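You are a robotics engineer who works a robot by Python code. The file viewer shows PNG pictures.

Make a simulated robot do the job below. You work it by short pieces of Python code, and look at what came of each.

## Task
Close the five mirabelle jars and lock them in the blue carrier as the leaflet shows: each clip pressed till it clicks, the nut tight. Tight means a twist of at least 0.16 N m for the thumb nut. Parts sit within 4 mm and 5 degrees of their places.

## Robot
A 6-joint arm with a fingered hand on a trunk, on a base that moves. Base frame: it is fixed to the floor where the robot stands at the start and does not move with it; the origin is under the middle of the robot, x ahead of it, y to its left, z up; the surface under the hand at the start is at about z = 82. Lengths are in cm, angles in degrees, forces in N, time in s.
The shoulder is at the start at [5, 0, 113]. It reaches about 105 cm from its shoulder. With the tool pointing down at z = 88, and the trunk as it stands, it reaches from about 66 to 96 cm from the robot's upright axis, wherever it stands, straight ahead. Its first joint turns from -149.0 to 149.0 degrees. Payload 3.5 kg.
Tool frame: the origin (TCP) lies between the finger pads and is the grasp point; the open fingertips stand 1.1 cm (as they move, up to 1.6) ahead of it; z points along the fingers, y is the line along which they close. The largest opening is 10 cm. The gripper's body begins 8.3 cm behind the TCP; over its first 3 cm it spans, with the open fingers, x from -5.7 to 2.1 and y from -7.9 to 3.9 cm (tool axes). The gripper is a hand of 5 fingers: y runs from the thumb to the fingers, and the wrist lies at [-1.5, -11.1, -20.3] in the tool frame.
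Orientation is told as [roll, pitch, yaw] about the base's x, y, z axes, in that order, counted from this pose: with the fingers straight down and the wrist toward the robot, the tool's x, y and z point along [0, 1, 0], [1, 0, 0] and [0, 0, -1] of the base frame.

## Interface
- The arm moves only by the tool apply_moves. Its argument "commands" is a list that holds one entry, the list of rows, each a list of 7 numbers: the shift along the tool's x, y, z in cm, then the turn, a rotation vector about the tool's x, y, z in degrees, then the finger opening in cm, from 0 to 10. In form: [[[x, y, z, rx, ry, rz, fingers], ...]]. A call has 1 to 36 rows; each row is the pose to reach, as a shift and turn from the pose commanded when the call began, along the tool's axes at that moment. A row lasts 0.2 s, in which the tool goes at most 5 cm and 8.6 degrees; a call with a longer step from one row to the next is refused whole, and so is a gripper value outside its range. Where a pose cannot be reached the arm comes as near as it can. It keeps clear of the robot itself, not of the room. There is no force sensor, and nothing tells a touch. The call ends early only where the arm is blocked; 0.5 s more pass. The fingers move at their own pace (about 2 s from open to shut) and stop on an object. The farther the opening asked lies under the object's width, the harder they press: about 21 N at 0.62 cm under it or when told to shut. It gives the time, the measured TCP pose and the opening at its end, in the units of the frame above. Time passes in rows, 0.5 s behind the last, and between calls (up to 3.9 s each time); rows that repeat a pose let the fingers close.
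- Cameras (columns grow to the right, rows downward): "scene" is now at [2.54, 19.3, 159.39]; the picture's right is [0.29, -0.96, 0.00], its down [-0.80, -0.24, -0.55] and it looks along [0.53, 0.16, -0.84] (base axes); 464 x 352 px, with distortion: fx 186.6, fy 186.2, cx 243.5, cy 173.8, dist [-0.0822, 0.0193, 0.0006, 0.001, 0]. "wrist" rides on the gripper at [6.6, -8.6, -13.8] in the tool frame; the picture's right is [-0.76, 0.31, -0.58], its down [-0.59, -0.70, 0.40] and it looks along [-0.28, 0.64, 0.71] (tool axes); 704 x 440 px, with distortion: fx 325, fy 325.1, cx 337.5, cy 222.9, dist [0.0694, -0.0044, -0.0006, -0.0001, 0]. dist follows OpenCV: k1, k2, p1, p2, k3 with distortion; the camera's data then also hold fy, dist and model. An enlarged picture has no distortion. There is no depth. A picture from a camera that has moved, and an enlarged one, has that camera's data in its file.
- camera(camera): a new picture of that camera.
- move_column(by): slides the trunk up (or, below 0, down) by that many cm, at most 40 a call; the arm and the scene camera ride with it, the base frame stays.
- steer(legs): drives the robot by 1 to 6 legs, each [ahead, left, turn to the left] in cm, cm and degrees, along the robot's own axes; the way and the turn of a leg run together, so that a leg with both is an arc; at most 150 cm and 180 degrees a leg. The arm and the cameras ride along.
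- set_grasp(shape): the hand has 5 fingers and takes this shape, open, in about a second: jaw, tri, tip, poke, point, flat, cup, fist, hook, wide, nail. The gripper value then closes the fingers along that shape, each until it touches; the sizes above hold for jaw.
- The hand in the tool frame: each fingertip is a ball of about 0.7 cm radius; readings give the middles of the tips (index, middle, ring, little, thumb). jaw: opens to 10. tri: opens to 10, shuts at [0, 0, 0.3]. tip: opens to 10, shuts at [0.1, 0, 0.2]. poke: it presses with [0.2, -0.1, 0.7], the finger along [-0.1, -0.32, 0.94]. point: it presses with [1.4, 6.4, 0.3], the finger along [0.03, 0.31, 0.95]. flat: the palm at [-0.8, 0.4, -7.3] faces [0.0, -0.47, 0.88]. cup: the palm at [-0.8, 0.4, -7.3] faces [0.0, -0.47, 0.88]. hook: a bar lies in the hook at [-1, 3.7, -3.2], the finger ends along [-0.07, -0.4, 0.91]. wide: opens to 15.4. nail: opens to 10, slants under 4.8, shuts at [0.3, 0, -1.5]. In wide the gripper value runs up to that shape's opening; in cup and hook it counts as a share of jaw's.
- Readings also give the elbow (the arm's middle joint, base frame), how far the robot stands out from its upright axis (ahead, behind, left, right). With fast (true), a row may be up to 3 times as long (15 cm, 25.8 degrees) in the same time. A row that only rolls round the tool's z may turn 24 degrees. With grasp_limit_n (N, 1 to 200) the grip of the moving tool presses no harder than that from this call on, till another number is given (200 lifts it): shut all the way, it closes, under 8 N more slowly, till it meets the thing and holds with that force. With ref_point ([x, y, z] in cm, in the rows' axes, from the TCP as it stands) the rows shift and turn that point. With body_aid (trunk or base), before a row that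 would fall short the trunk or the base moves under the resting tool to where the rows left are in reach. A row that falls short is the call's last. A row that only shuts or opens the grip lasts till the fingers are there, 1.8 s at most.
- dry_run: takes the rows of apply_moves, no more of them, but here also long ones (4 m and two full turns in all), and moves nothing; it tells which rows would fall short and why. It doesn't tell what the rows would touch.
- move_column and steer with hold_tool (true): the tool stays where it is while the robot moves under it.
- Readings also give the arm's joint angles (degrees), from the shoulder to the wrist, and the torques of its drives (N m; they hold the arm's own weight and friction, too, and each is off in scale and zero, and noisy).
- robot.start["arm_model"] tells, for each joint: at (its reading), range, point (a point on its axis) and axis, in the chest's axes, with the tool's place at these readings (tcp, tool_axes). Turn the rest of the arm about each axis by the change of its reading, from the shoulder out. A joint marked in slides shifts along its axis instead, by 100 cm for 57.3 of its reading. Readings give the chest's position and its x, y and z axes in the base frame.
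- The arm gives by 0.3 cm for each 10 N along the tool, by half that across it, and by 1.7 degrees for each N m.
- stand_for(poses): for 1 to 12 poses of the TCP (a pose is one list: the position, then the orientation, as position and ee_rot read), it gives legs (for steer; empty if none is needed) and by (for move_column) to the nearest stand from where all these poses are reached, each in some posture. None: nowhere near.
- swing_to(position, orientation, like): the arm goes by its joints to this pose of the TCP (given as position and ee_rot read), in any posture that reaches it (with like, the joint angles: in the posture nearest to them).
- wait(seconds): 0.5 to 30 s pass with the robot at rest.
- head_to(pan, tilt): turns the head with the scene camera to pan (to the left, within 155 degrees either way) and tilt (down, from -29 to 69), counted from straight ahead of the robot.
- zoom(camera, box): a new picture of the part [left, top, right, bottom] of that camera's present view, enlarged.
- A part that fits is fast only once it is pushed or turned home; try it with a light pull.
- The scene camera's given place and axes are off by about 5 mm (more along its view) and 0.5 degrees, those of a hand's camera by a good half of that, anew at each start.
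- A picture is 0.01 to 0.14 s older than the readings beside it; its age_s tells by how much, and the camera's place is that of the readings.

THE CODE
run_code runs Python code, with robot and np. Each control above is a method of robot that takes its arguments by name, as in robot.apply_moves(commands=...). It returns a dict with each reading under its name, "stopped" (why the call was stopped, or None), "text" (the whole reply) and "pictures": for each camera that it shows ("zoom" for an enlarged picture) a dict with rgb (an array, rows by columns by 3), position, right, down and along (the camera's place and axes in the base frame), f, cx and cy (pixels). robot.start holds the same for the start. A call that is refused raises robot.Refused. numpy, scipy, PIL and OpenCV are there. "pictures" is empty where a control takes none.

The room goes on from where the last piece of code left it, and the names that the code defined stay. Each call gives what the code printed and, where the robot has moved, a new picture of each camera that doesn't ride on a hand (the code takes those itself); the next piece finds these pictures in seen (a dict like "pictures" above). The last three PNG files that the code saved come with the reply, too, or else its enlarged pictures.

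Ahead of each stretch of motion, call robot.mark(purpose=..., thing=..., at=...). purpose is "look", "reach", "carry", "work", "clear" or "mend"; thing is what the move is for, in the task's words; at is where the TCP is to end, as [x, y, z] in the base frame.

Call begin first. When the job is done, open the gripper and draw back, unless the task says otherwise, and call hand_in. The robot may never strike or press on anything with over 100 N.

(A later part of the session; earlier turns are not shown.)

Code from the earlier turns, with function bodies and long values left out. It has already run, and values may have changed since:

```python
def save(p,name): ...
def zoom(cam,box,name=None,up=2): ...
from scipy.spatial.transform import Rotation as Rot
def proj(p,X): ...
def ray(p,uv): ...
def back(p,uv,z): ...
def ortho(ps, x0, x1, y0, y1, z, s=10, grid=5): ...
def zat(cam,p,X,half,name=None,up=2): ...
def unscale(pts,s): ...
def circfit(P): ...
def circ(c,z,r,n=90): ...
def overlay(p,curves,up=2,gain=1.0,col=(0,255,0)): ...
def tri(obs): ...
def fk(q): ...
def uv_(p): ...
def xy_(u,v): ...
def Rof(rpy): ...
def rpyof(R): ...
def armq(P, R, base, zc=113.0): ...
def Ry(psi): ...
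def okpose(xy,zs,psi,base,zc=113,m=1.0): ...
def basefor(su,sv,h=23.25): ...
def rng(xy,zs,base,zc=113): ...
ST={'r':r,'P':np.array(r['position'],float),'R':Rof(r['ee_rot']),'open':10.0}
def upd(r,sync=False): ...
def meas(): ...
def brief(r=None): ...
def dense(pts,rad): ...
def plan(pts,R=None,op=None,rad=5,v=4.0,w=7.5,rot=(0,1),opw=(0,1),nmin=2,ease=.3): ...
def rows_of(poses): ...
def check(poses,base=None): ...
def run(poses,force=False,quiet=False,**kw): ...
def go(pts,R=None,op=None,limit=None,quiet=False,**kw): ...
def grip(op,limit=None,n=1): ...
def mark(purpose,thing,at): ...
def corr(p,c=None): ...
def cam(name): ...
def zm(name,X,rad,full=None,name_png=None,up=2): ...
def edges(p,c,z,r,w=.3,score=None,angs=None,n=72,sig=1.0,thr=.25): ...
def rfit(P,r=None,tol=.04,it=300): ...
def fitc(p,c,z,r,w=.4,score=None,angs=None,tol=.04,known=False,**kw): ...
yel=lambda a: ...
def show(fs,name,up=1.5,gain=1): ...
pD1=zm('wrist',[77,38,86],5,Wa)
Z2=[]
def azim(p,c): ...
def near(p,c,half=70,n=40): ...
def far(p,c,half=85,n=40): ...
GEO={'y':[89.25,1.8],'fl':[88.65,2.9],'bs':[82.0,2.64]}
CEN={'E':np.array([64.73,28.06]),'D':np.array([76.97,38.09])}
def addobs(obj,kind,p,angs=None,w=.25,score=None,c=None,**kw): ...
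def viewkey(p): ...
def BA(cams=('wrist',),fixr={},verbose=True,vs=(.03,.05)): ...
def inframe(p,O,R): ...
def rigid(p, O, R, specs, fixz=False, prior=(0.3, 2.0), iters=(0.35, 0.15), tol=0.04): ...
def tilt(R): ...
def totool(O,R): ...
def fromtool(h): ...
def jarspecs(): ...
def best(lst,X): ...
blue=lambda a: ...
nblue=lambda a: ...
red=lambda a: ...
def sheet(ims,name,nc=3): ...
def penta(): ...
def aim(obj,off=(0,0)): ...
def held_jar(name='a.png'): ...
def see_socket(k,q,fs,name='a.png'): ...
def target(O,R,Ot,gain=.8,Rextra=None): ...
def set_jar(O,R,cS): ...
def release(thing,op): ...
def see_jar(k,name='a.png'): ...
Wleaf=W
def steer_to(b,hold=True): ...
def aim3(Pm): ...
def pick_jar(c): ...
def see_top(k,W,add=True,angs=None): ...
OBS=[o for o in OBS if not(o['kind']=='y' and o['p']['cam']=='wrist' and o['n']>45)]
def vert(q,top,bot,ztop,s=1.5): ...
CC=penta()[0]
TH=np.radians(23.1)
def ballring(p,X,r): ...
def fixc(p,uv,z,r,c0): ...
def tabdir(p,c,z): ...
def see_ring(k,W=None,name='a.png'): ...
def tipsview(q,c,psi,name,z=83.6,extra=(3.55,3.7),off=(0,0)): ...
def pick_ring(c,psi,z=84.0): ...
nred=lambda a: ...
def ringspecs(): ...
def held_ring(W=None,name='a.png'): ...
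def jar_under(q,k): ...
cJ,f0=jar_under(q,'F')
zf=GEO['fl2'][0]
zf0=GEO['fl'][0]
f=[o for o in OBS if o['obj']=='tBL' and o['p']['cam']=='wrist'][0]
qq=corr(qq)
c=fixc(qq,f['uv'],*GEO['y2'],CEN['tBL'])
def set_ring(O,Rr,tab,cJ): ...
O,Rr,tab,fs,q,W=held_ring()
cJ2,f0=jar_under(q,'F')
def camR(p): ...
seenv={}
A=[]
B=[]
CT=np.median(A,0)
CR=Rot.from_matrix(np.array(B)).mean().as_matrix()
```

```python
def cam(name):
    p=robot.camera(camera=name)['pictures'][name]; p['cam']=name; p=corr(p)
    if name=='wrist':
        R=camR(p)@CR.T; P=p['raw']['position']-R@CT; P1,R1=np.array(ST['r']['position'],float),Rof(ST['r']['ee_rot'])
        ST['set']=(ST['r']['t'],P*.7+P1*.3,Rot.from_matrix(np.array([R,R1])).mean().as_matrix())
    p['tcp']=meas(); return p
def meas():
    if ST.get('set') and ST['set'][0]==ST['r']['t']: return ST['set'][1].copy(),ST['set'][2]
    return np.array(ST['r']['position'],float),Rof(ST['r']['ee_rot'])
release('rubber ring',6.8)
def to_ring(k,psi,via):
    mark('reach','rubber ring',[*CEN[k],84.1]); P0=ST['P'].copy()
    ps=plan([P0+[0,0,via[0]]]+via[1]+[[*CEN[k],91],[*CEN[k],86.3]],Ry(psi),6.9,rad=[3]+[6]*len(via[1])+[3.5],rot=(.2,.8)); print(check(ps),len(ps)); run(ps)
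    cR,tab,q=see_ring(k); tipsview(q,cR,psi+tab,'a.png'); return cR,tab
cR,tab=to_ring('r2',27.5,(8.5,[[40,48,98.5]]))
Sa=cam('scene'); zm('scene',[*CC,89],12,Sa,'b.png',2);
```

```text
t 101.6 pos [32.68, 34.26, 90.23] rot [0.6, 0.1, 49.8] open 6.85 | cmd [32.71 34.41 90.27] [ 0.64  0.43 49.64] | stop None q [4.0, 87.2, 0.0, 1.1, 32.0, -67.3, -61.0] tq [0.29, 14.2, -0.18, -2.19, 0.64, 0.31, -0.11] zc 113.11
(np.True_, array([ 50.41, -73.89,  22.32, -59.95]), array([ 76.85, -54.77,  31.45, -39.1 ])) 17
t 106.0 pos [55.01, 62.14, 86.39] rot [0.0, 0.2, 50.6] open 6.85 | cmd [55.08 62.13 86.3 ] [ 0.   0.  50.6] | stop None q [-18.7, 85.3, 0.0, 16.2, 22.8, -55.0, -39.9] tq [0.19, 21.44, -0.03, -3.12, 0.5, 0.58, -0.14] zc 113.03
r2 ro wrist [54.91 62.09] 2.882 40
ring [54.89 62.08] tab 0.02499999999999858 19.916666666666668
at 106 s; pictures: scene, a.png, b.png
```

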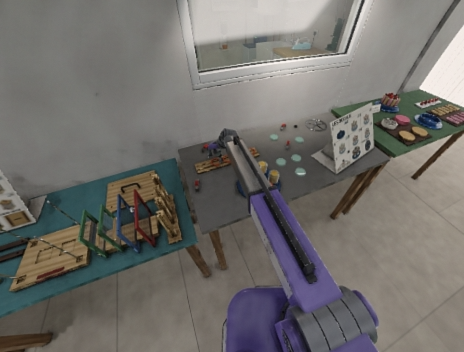

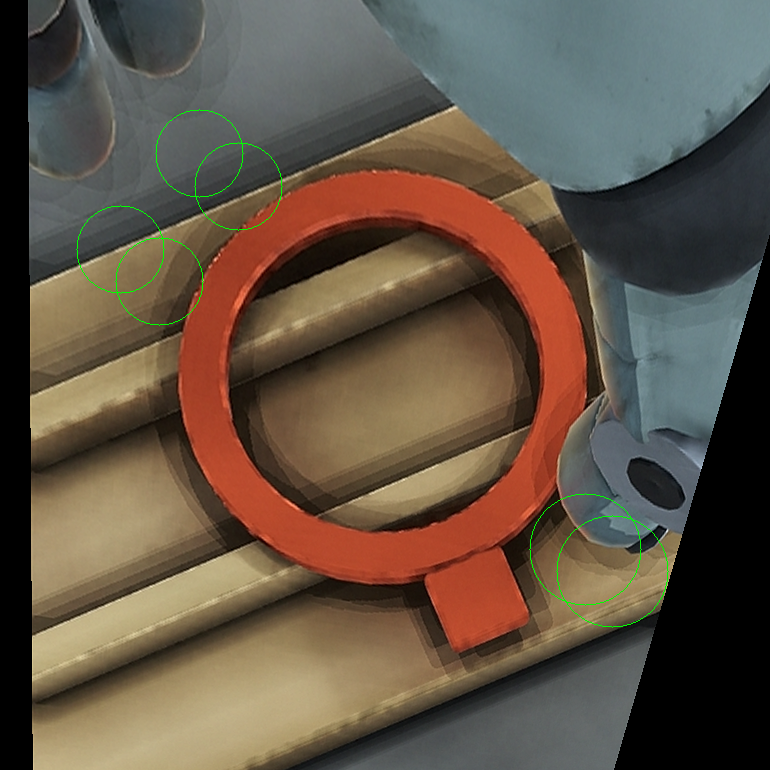

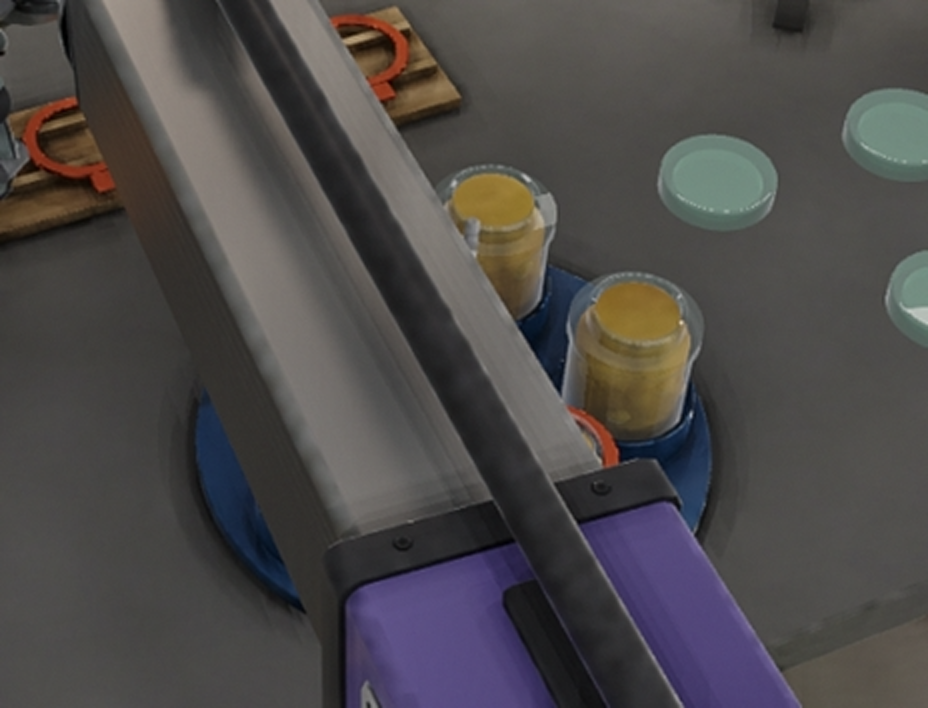

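```python
def pick_ring(c,psi,z=84.03):
    Rt=Ry(psi); Pm=np.r_[c-(Rt@np.array([.12,-.08,0]))[:2],z]; Pt=aim3(Pm); mark('reach','rubber ring',Pt)
    ps=plan([Pt+[0,0,1.3],Pt],Rt,v=1.0,rad=.5,rot=(0,.5)); ps+=[(ps[-1][0],ps[-1][1],ps[-1][2]),(ps[-1][0],ps[-1][1],0.0)]
    r=run(ps,grasp_limit_n=5); print(r['fingertips']); assert 4.6<r['opening']<5.8
def carry_ring(k,via,zt):
    W=cam('wrist'); O,Rr,tab,fs,q,W=held_ring(W)
    Pt,Rt=target(O,Rr,[*CEN['t'+k],92.0],gain=0,Rextra=Rot.from_euler('z',-tab,degrees=True).as_matrix()); P0=ST['P'].copy()
    mark('carry','rubber ring',Pt-[0,0,2])
    ps=plan([P0+[0,0,1.8]],v=.8,ease=0); P1=ST['P']; ST['P']=ps[-1][0]
    ps2=plan([P0+[0,0,min(zt-P0[2],8)]]+via+[[Pt[0],Pt[1],zt],Pt],Rt,rad=[4]+[6]*len(via)+[2],rot=(.05,.5),v=3.8,ease=.22); ST['P']=P1
    print(check(ps+ps2)); run(ps+ps2)
    O,Rr,tab,fs,q,W=held_ring(); cJ,f0=jar_under(q,k); show(fs+[f0],'a.png',1.6,1.3); return O,Rr,tab,cJ,W
pick_ring(cR,27.5+tab)
O,Rr,tab,cJ,W=carry_ring('L',[],95); save(overlay(W,[],1.6,1.2),'b.png')
Sa=cam('scene'); zm('scene',[*CC,89],12,Sa,'c.png',2);
```

```text
t 108.4 pos [54.96, 62.09, 84.17] rot [0.1, 0.2, 50.4] open 5.06 | cmd [55.14 62.07 84.05] [ 0.    0.   50.62] | stop None q [-18.6, 83.7, 0.0, 16.4, 23.3, -53.5, -40.7] tq [-0.07, 20.74, -0.33, -3.77, 0.5, 0.66, -0.16] zc 113.03
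[[0.77, 3.17, 0.35], [-0.84, 3.07, 0.36], [-2.29, -1.83, -4.27], [-3.19, -1.71, -5.2], [0.0, -3.49, 0.29]]
ring [54.68 62.03 83.77] tilt [-0.3 -0.1] err 0.44 [23, 40, 29, 24] in tool [ 0.18 -0.22  0.29] tab -0.6 19.8
(np.True_, array([ 52.74, -66.41,  22.41, -51.88]), array([ 77.05, -53.74,  28.26, -39.3 ]))
t 111.9 pos [34.66, 43.21, 92.36] rot [-0.1, -0.1, 51.3] open 5.03 | cmd [34.85 43.3  92.28] [ 0.    0.   51.27] | stop None q [-5.9, 89.7, 0.0, 2.3, 28.4, -64.5, -52.1] tq [-0.31, 15.03, -0.01, -0.59, 0.52, 0.37, -0.13] zc 113.03
ring [34.37 43.12 92.09] tilt [-1.3   0.96] err 0.36 [24, 40, 40, 24] in tool [ 0.21 -0.24  0.26] tab 0.2 19.3
jar top [34.5  43.23] free fit [34.48 43.22] 1.83 40 was [34.39 43.25]
at 112 s; pictures: scene, a.png, b.png, c.png
```

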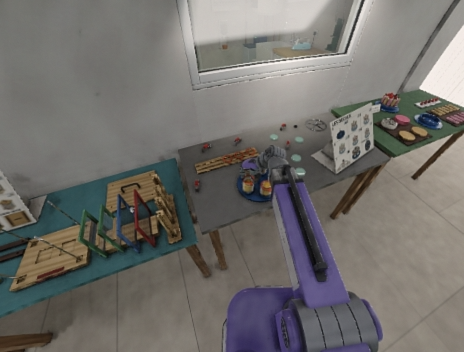

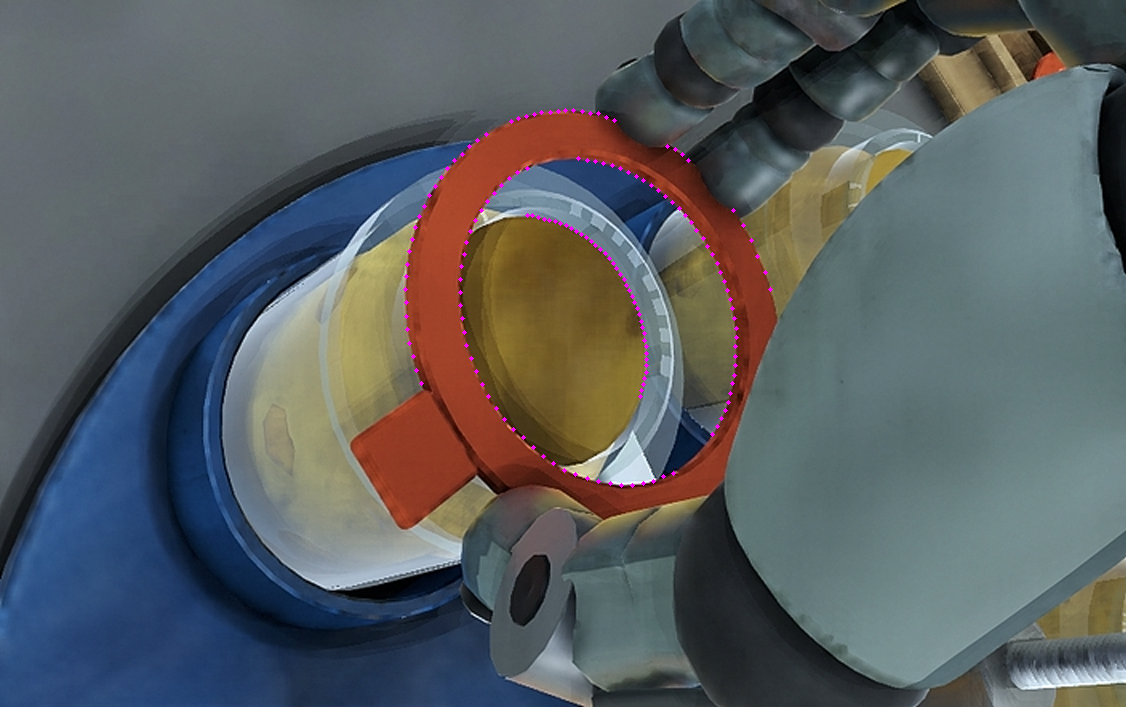

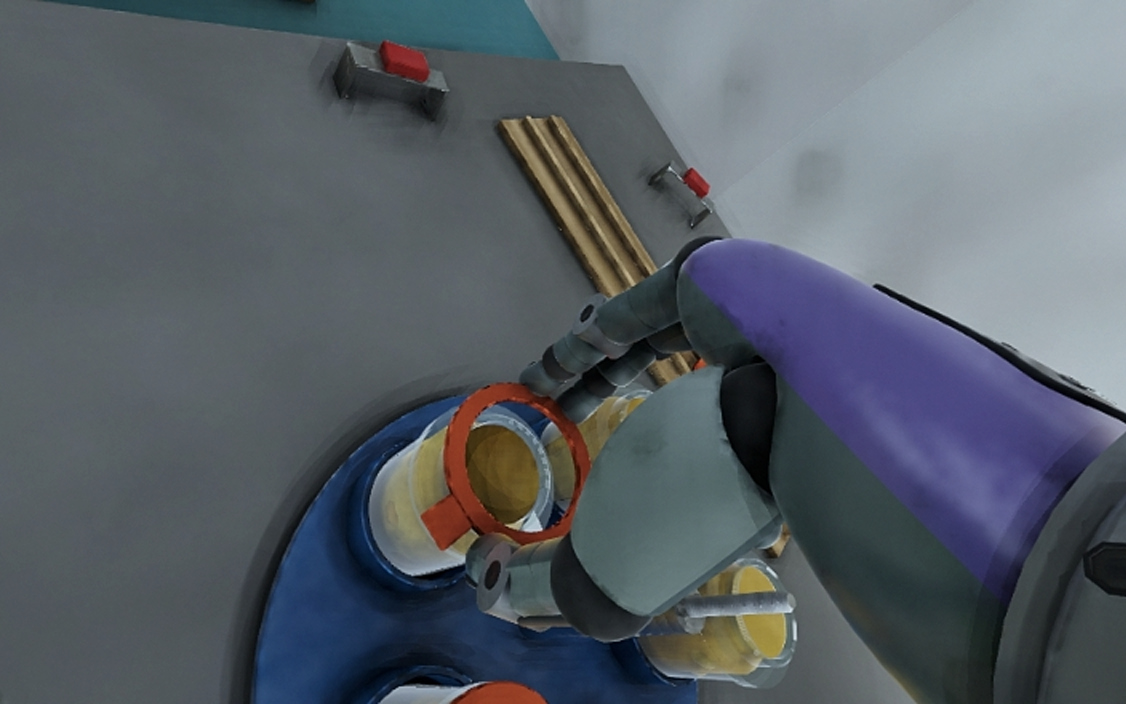

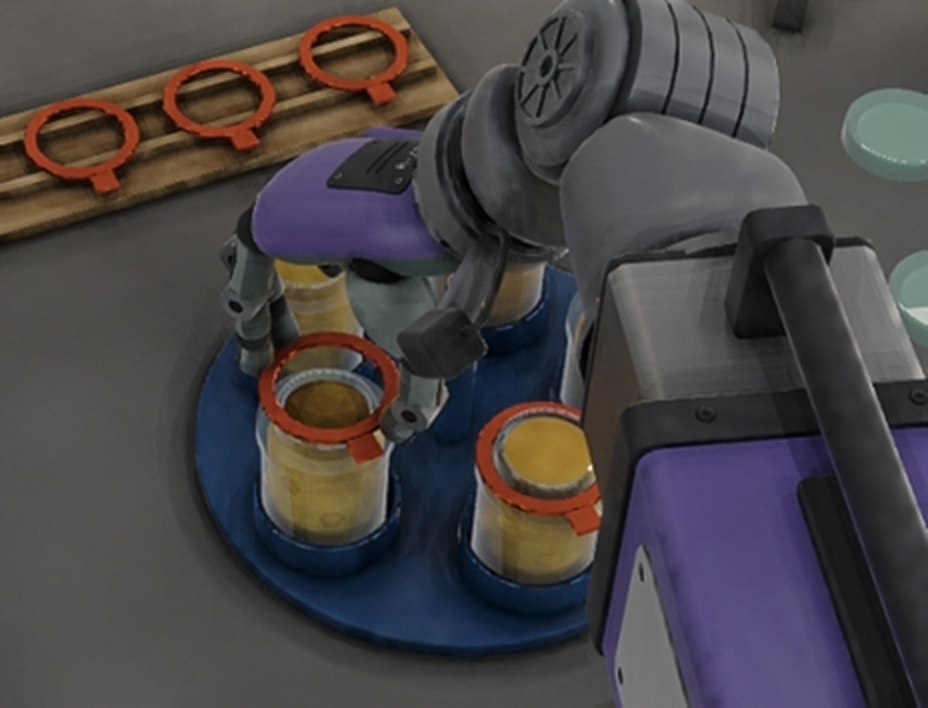

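```python
def finish_ring(k,O,Rr,tab,cJ,name='b.png'):
    set_ring(O,Rr,tab,cJ)
    O,Rr,tab,fs,q,W=held_ring(); c2,f0=jar_under(q,k); show(fs+[f0],name,1.3,1.3)
    ok=O[2]<90.3 and np.linalg.norm(tilt(Rr))<3.5 and abs(tab)<3.5 and np.linalg.norm(O[:2]-c2)<.25
    print('seated',ok); CEN['t'+k]=(cJ+c2)/2; return ok
ok=finish_ring('L',O,Rr,tab,cJ)
if ok:
    release('rubber ring',6.8); cR,tab=to_ring('r3',27.5,(5,[]))
```

```text
t 113.1 pos [34.84, 43.25, 90.43] rot [1.3, 0.1, 50.8] open 4.98 | cmd [34.99 43.4  90.14] [ 1.29  0.05 51.03] | stop None q [-5.7, 87.4, 0.0, 2.7, 29.5, -63.4, -52.5] tq [-0.06, 12.19, 0.06, -1.24, 0.27, 0.25, -0.12] zc 112.89
ring [34.56 43.24 90.4 ] tilt [-5.58 -1.17] err 1.04 [14, 37, 40, 24] in tool [ 0.24 -0.25 -0.03] tab -0.5 19.4
jar top [34.62 43.27] free fit [34.6  43.27] 1.826 40 was [34.39 43.25]
seated False
at 113 s; pictures: scene, b.png
```

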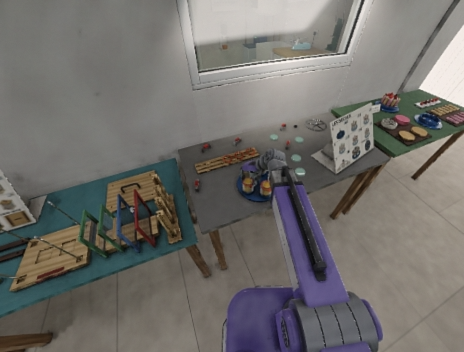

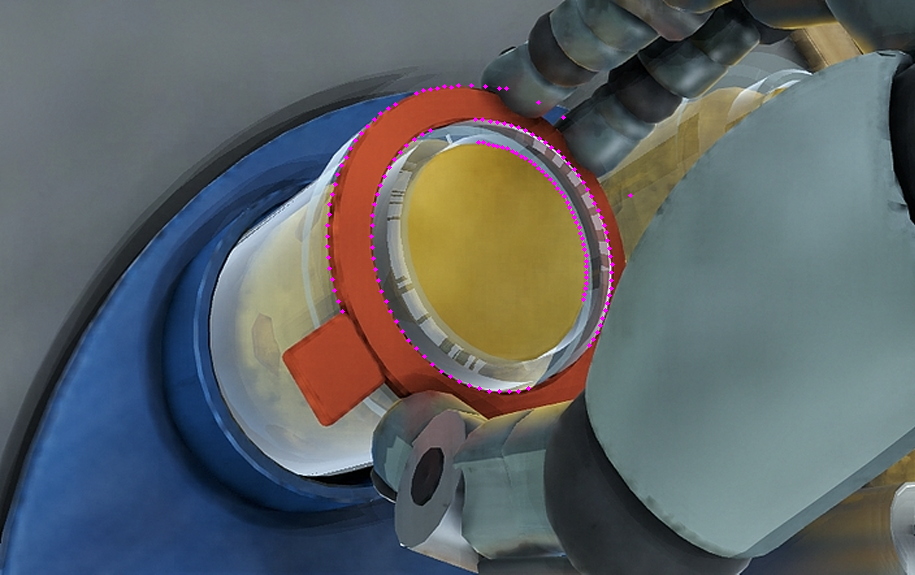

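```python
def seated_ring(k,name='b.png'):
    W=cam('wrist'); P,R=meas(); q=zm('wrist',P+[0,0,-.8],4.8,W); sp=ringspecs(); sp=[sp[0],sp[1],sp[3]]
    O,Rr,fs,e=rigid(q,P+R@np.array([.2,-.2,.26]),np.eye(3),sp,prior=(.1,3),iters=(.25,.15,.1))
    td=tabdir(inframe(q,O,Rr),(0,0),-.05); tab=td[0]-180-np.degrees(TH); c2,f0=jar_under(q,k); show(fs+[f0],name,1.3,1.3)
    print('ring',O,'tilt',tilt(Rr),'err',round(e,2),'tab',round(tab,1))
    return O[2]<90.35 and np.linalg.norm(tilt(Rr))<3.5 and abs(tab)<3.5 and np.linalg.norm(O[:2]-c2)<.25,c2
def set_ring(O,Rr,tab,cJ):
    Rx=Rot.from_euler('z',-tab,degrees=True).as_matrix()
    Pt,Rt=target(O,Rr,[*cJ,90.12],Rextra=Rx); mark('carry','rubber ring',Pt)
    return go([Pt+[0,0,1.3],Pt],Rt,rad=.2,v=.6,rot=(0,.3))
def finish_ring(k,O,Rr,tab,cJ,name='b.png'):
    set_ring(O,Rr,tab,cJ); ok,c2=seated_ring(k,name); print('seated',ok); CEN['t'+k]=(cJ+c2)/2; return ok
ok,c2=seated_ring('L'); print(ok)
if ok:
    release('rubber ring',6.8); cR,tab=to_ring('r3',27.5,(5,[]))
```

```text
jar top [34.62 43.27] free fit [34.6  43.27] 1.824 40 was [34.56 43.25]
ring [34.57 43.26 90.13] tilt [ 1.31 -0.58] err 0.32 tab -0.4
True
t 115.3 pos [34.98, 43.26, 90.08] rot [1.3, 0.0, 50.8] open 6.94 | cmd [34.99 43.4  90.14] [ 1.29  0.05 51.03] | stop None q [-5.7, 87.2, 0.0, 2.7, 29.6, -63.2, -52.6] tq [0.41, 14.39, -0.11, -1.62, 0.69, 0.49, -0.07] zc 112.88
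(np.True_, array([ 53.22, -67.28,  25.1 , -52.06]), array([ 77.72, -57.26,  29.21, -44.8 ])) 12
t 118.7 pos [57.76, 55.2, 86.37] rot [0.1, 0.1, 50.5] open 6.94 | cmd [57.96 55.21 86.3 ] [ 0.   0.  50.6] | stop None q [-13.0, 85.4, 0.0, 16.7, 25.9, -57.4, -46.2] tq [0.18, 21.41, -0.42, -3.06, 0.48, 0.49, -0.09] zc 113.02
r3 ro wrist [57.92 55.25] 2.922 40
ring [57.95 55.26] tab 0.14999999999999858 20.166666666666668
at 119 s; pictures: scene, b.png, a.png
```

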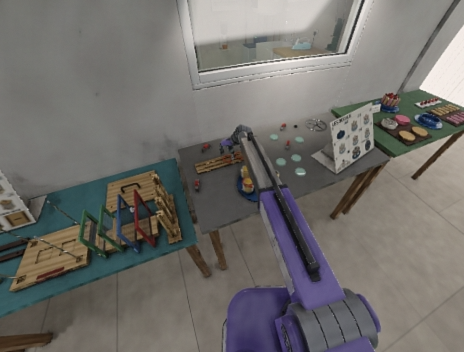

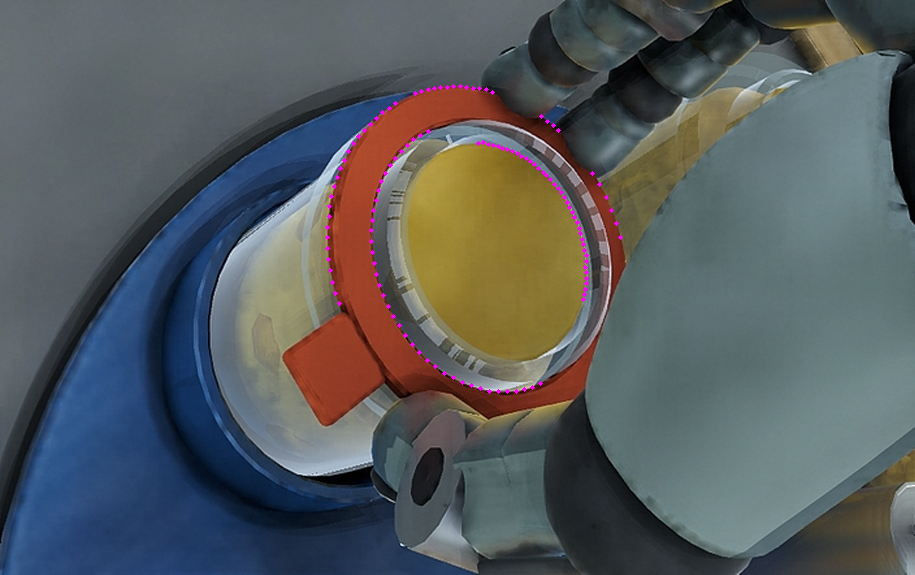

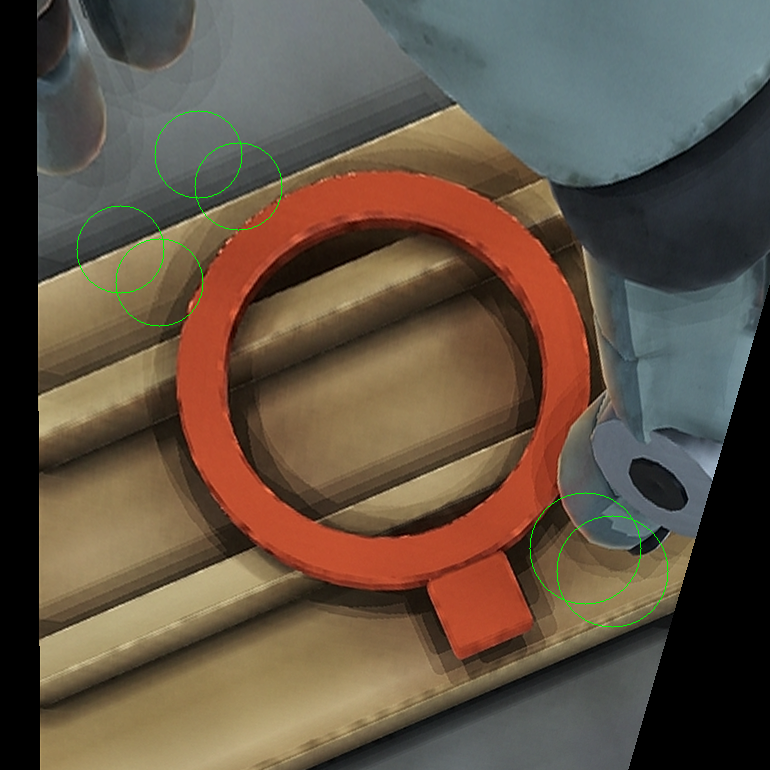

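```python
def ring_z(k,c):
    q=corr(OBS[-1]['p']); O,R_,fs,e=rigid(q,[*c,GEO['ro'][0]],np.eye(3),ringspecs(),prior=(.08,.3),iters=(.2,.1)); print('ring by size',O,tilt(R_),e); return O
O=ring_z('r3',cR)
pick_ring(O[:2],27.5+tab,O[2]+.24)
O,Rr,tab,cJ,W=carry_ring('BR',[],95); save(overlay(W,[],1.6,1.2),'c.png')
if np.linalg.norm(O[:2]-cJ)<.5: ok=finish_ring('BR',O,Rr,tab,cJ)
```

```text
ring by size [57.78 55.22 83.99] [-0.09 -0.17] 0.6184508067601499
t 121.1 pos [58.06, 55.08, 84.07] rot [0.1, 0.1, 50.5] open 5.0 | cmd [58.07 55.15 84.06] [ 0.    0.   50.75] | stop None q [-12.9, 83.7, 0.0, 16.9, 26.5, -55.9, -47.2] tq [0.35, 20.73, -0.05, -3.51, 0.57, 0.5, -0.1] zc 113.02
[[0.82, 3.1, 0.44], [-0.86, 3.02, 0.39], [-2.32, -1.74, -4.21], [-3.2, -1.62, -4.97], [-0.07, -3.49, 0.27]]
ring [57.57 55.08 83.82] tilt [-0.62  0.49] err 0.42 [24, 40, 32, 24] in tool [ 0.31 -0.29  0.22] tab -0.6 19.7
(np.True_, array([ 64.85, -69.58,  25.42, -59.41]), array([ 77.99, -56.2 ,  31.2 , -45.45]))
t 124.3 pos [46.99, 35.65, 92.22] rot [0.1, 0.0, 51.0] open 4.85 | cmd [47.21 35.65 92.24] [ 0.    0.   51.35] | stop None q [2.0, 89.7, 0.0, 9.4, 31.2, -68.6, -59.2] tq [-0.18, 18.43, -0.18, -0.67, 0.61, 0.49, -0.14] zc 112.87
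ring [46.64 35.58 91.96] tilt [-0.84  0.52] err 0.36 [23, 40, 40, 24] in tool [ 0.29 -0.27  0.24] tab 0.3 19.3
jar top [46.6  35.63] free fit [46.6  35.63] 1.817 40 was [46.71 35.58]
t 125.5 pos [46.99, 35.61, 90.52] rot [0.9, 0.0, 51.1] open 4.85 | cmd [47.17 35.7  90.4 ] [ 0.78  0.09 51.03] | stop None q [2.2, 88.1, 0.0, 9.5, 31.9, -67.7, -60.0] tq [0.59, 16.67, -0.27, -1.9, 0.41, 0.28, -0.18] zc 112.87
jar top [46.63 35.6 ] free fit [46.62 35.6 ] 1.813 40 was [46.71 35.58]
ring [46.64 35.56 90.17] tilt [-0.52  0.35] err 0.32 tab 0.4
seated True
at 126 s; pictures: scene, a.png, c.png, b.png
```

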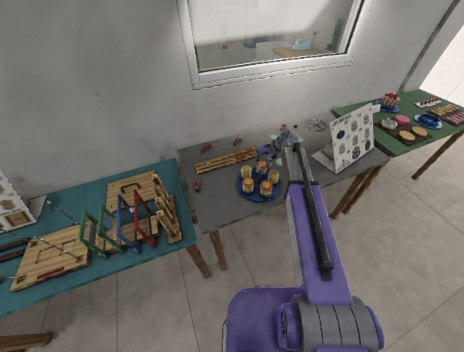

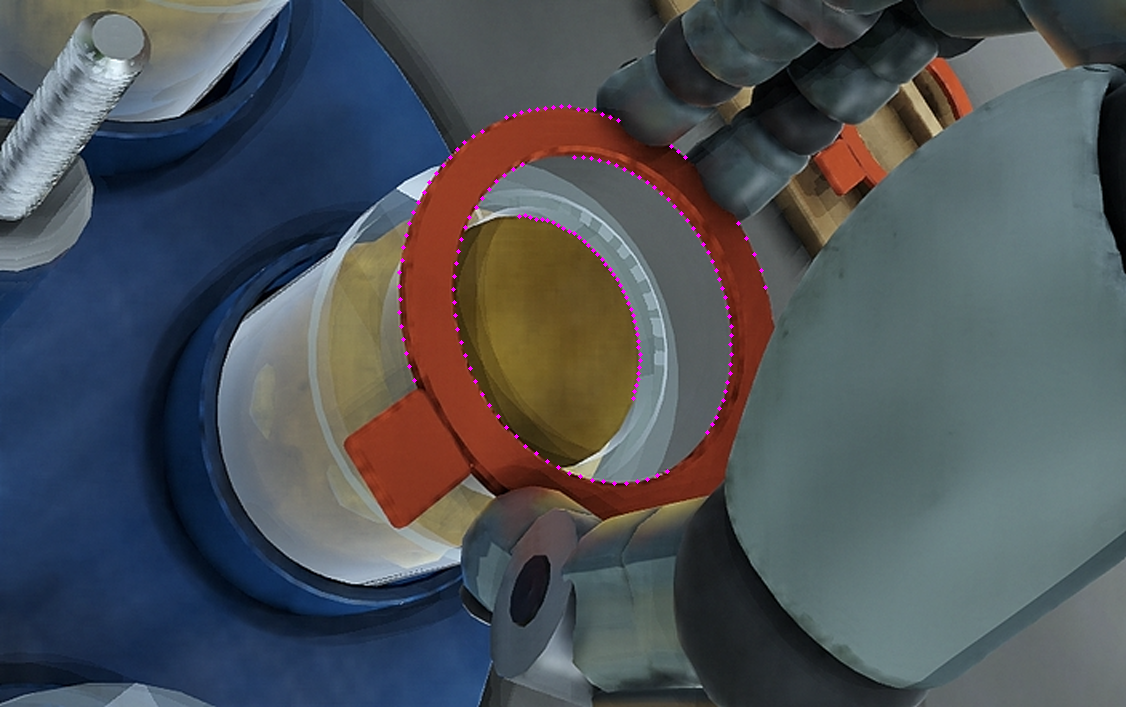

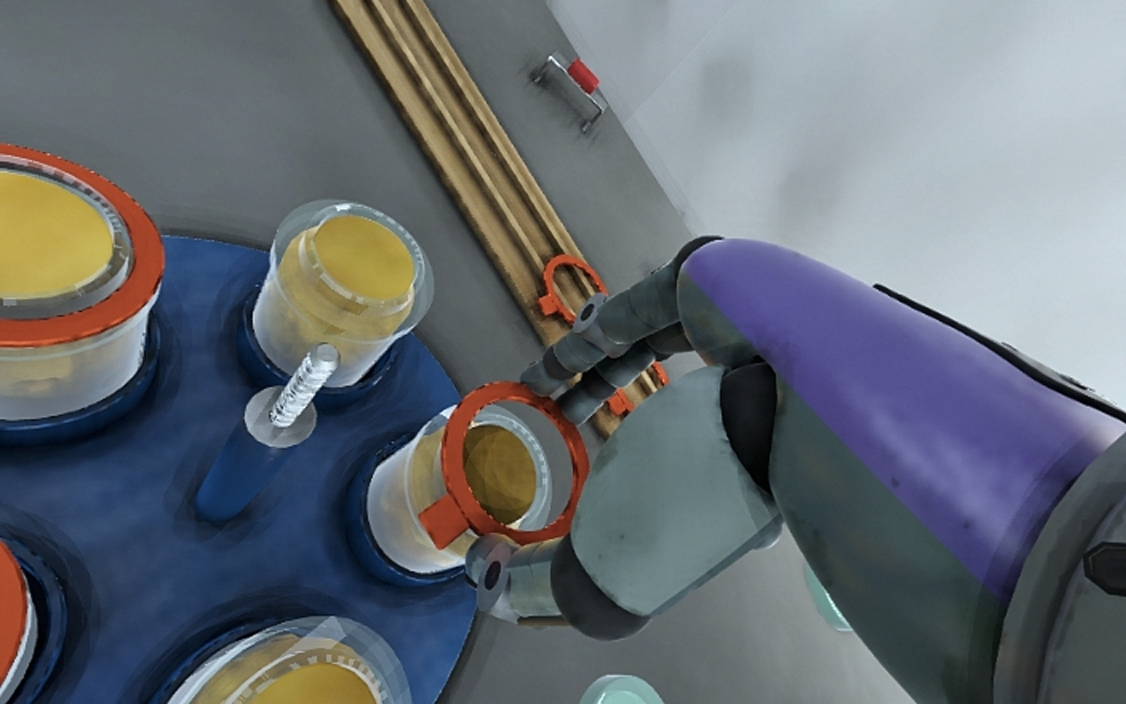

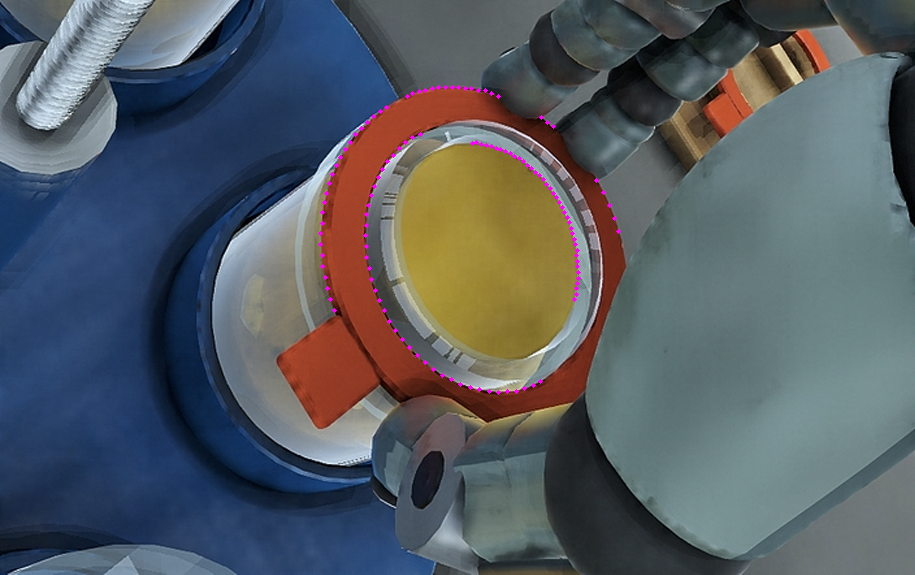

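```python
Sa=cam('scene'); ZL=zm('scene',[62,-15,95],25,Sa,'c.png',2.5)
for k in ('R','BL'): see_top(k,Sa)
CEN['tR']=OBS[-2]['c']
print(armq([*CEN['r4'],84],Ry(27.5),ST['r']['robot x, y, heading'],112.9))
release('rubber ring',6.8); cR,tab=to_ring('r4',27.5,(5,[])); O=ring_z('r4',cR)
save(overlay(corr(Wleaf),[],2,1.2),'b.png')
```

```text
tR y2 scene [39.97 29.86] 1.79 28
tBL y2 scene [43.27 44.02] 1.753 30
(np.float64(79.5276012592295), np.float64(-58.316113835475555), np.float64(28.767176053529003), np.float64(-52.64598768233225))
t 127.2 pos [46.98, 35.6, 90.47] rot [0.9, 0.1, 51.1] open 6.95 | cmd [47.17 35.7  90.4 ] [ 0.78  0.09 51.03] | stop None q [2.1, 88.0, 0.0, 9.5, 31.8, -67.8, -60.0] tq [0.03, 17.63, -0.28, -1.39, 0.76, 0.33, 0.0] zc 112.87
(np.True_, array([ 65.01, -70.19,  27.73, -59.12]), array([ 79.31, -59.79,  31.5 , -50.58])) 9
t 129.4 pos [60.81, 48.21, 86.39] rot [-0.1, -0.1, 50.8] open 6.99 | cmd [60.85 48.29 86.3 ] [ 0.   0.  50.6] | stop None q [-7.6, 85.4, 0.0, 17.6, 28.5, -59.7, -52.1] tq [-0.27, 21.81, -0.1, -2.98, 0.72, 0.55, -0.18] zc 112.87
r4 ro wrist [60.8  48.33] 2.891 40
ring [60.79 48.32] tab 0.31666666666665577 20.0
ring by size [60.78 48.31 83.83] [-0.45  0.01] 0.8527174362861474
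at 129 s; pictures: scene, c.png, a.png, b.png
```

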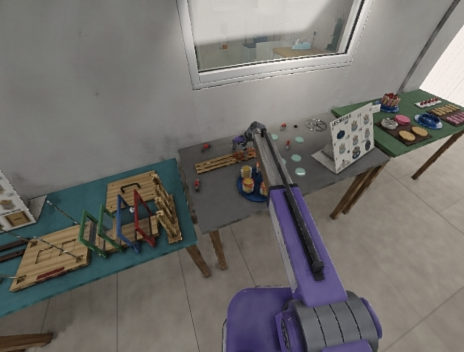

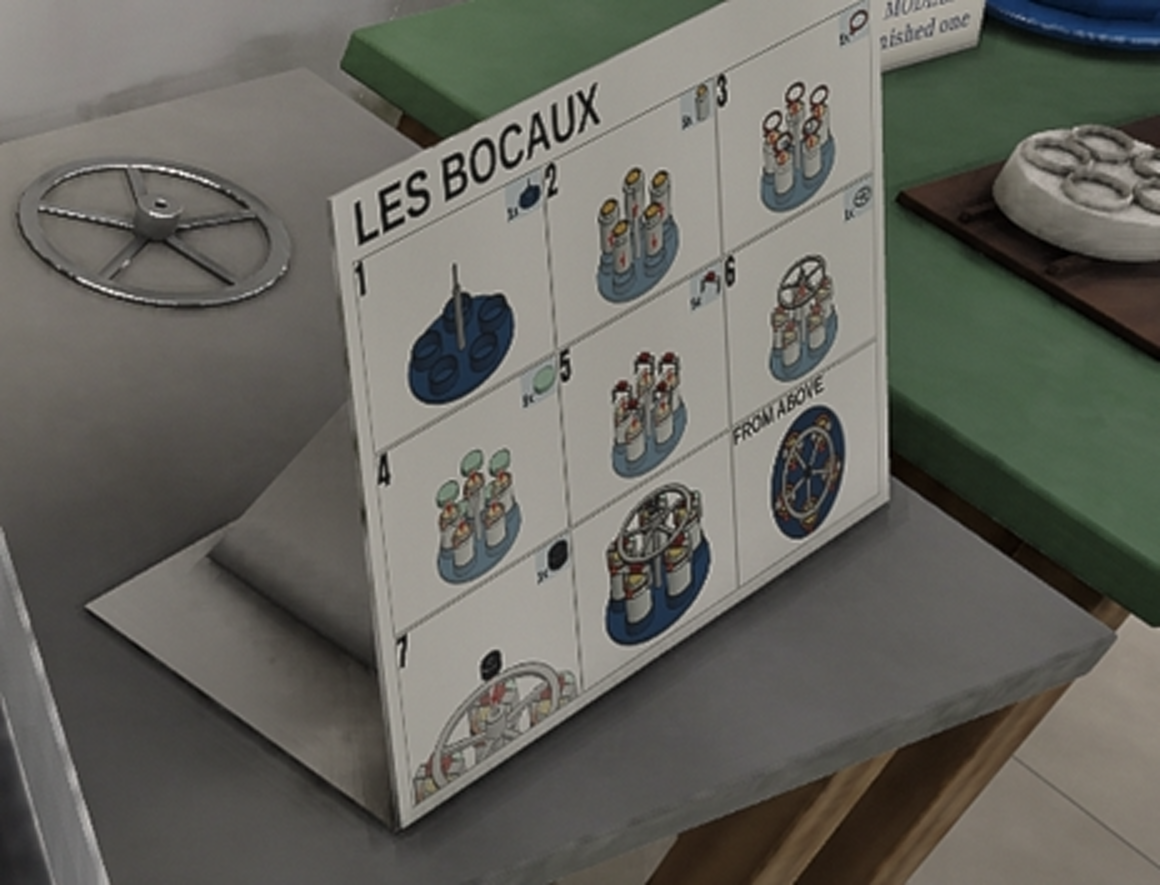

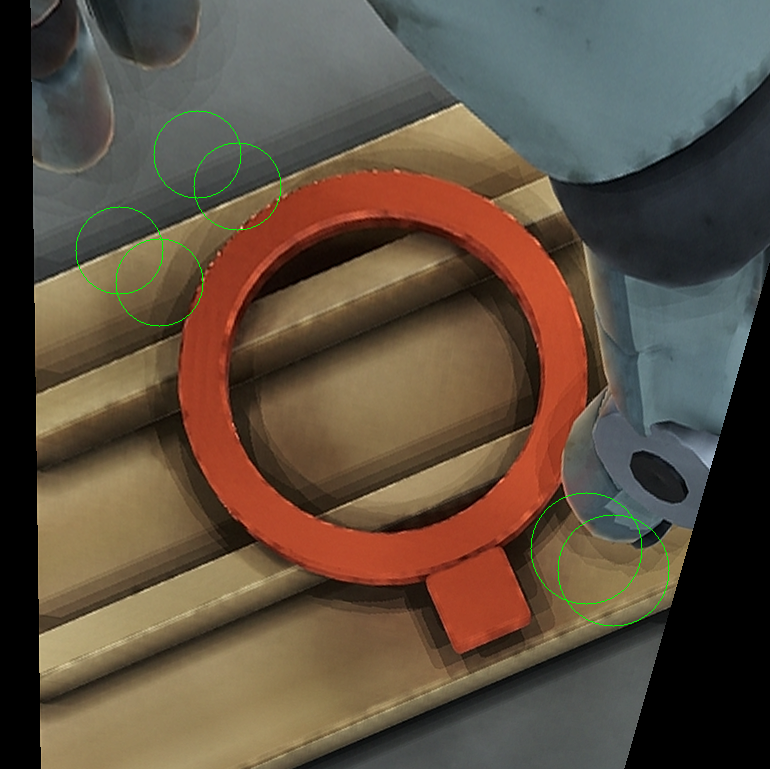

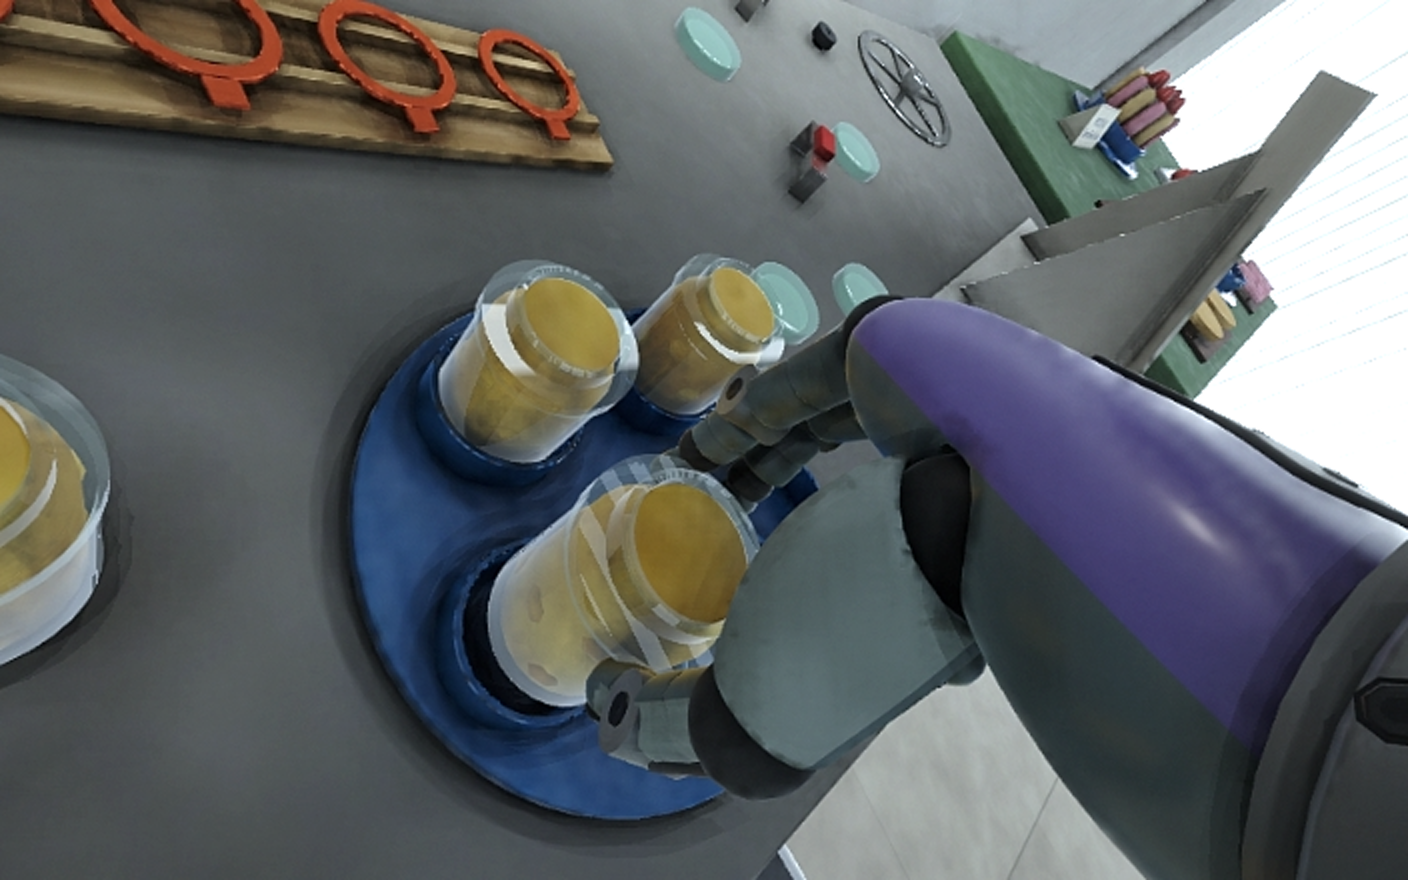

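```python
X,e=tri([(corr(ZL),unscale([333,197],2.5)),(corr(Z2[1]),unscale([704,555],3)),(corr(Wleaf),unscale([1375,93],2))]); print('leaflet top left',X,uv_(X),e); LTL=X
for nm,uv in (('bottom left',[400,828]),('bottom right',[888,503]),('foot back left',[85,608])): X=back(corr(ZL),unscale(uv,2.5),82.4); print(nm,X,uv_(X))
X=back(corr(Wleaf),unscale([1322,70],2),LTL[2]); print('top right',X,uv_(X))
pick_ring(O[:2],27.5+tab,O[2]+.24)
O,Rr,tab,cJ,W=carry_ring('R',[],95); save(overlay(W,[],1.6,1.2),'c.png')
if np.linalg.norm(O[:2]-cJ)<.5: ok=finish_ring('R',O,Rr,tab,cJ)
```

```text
leaflet top left [ 58.65   0.79 108.53] [ 54.26 -22.29] [0.04795340190776775, 0.05077445523411538, 0.0377422169914727]
bottom left [46.44 -7.74 82.4 ] [ 39.68 -25.34]
bottom right [ 70.1  -42.18  82.4 ] [ 47.93 -66.3 ]
foot back left [61.77  3.36 82.4 ] [ 58.13 -21.14]
top right [ 82.19 -33.18 108.53] [ 62.58 -62.77]
t 131.8 pos [60.8, 48.3, 84.07] rot [-0.2, -0.2, 50.7] open 5.11 | cmd [60.9  48.3  84.06] [ 0.    0.   50.92] | stop None q [-7.6, 83.8, 0.0, 17.7, 29.0, -58.2, -53.0] tq [0.22, 21.11, 0.0, -3.67, 0.74, 0.51, -0.14] zc 112.87
[[0.97, 3.28, 0.34], [-0.9, 3.26, 0.43], [-2.29, -1.68, -4.33], [-3.26, -1.68, -5.08], [0.01, -3.48, 0.3]]
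ring [60.6  48.02 83.79] tilt [-0.2  -0.29] err 0.43 [25, 40, 28, 24] in tool [ 0.07 -0.25  0.28] tab -0.4 19.7
(np.True_, array([ 58.36, -73.05,  27.8 , -64.34]), array([ 79.55, -58.92,  32.85, -50.8 ]))
t 135.8 pos [40.14, 29.85, 92.19] rot [0.1, 0.1, 51.2] open 4.93 | cmd [40.27 30.14 92.26] [ 0.    0.   51.27] | stop None q [7.7, 89.6, 0.0, 5.7, 32.9, -71.7, -64.5] tq [0.07, 16.07, -0.01, -0.67, 0.74, 0.37, -0.14] zc 112.87
ring [40.08 29.9  92.  ] tilt [-0.72  0.66] err 0.38 [24, 40, 40, 24] in tool [ 0.12 -0.16  0.24] tab 0.6 19.3
jar top [40.08 29.89] free fit [40.08 29.88] 1.817 40 was [39.97 29.86]
t 137.3 pos [40.21, 30.09, 90.48] rot [0.4, -0.3, 50.7] open 4.93 | cmd [40.27 30.13 90.38] [ 0.78 -0.05 50.7 ] | stop None q [7.8, 87.7, 0.0, 5.7, 33.5, -70.0, -65.1] tq [-0.97, 14.86, 0.0, -1.27, 0.7, 0.18, -0.11] zc 112.87
jar top [39.95 30.  ] free fit [39.94 29.99] 1.821 40 was [39.97 29.86]
ring [39.83 30.06 90.16] tilt [0.35 0.29] err 0.34 tab -1.5
seated True
at 137 s; pictures: scene, a.png, c.png, b.png
```

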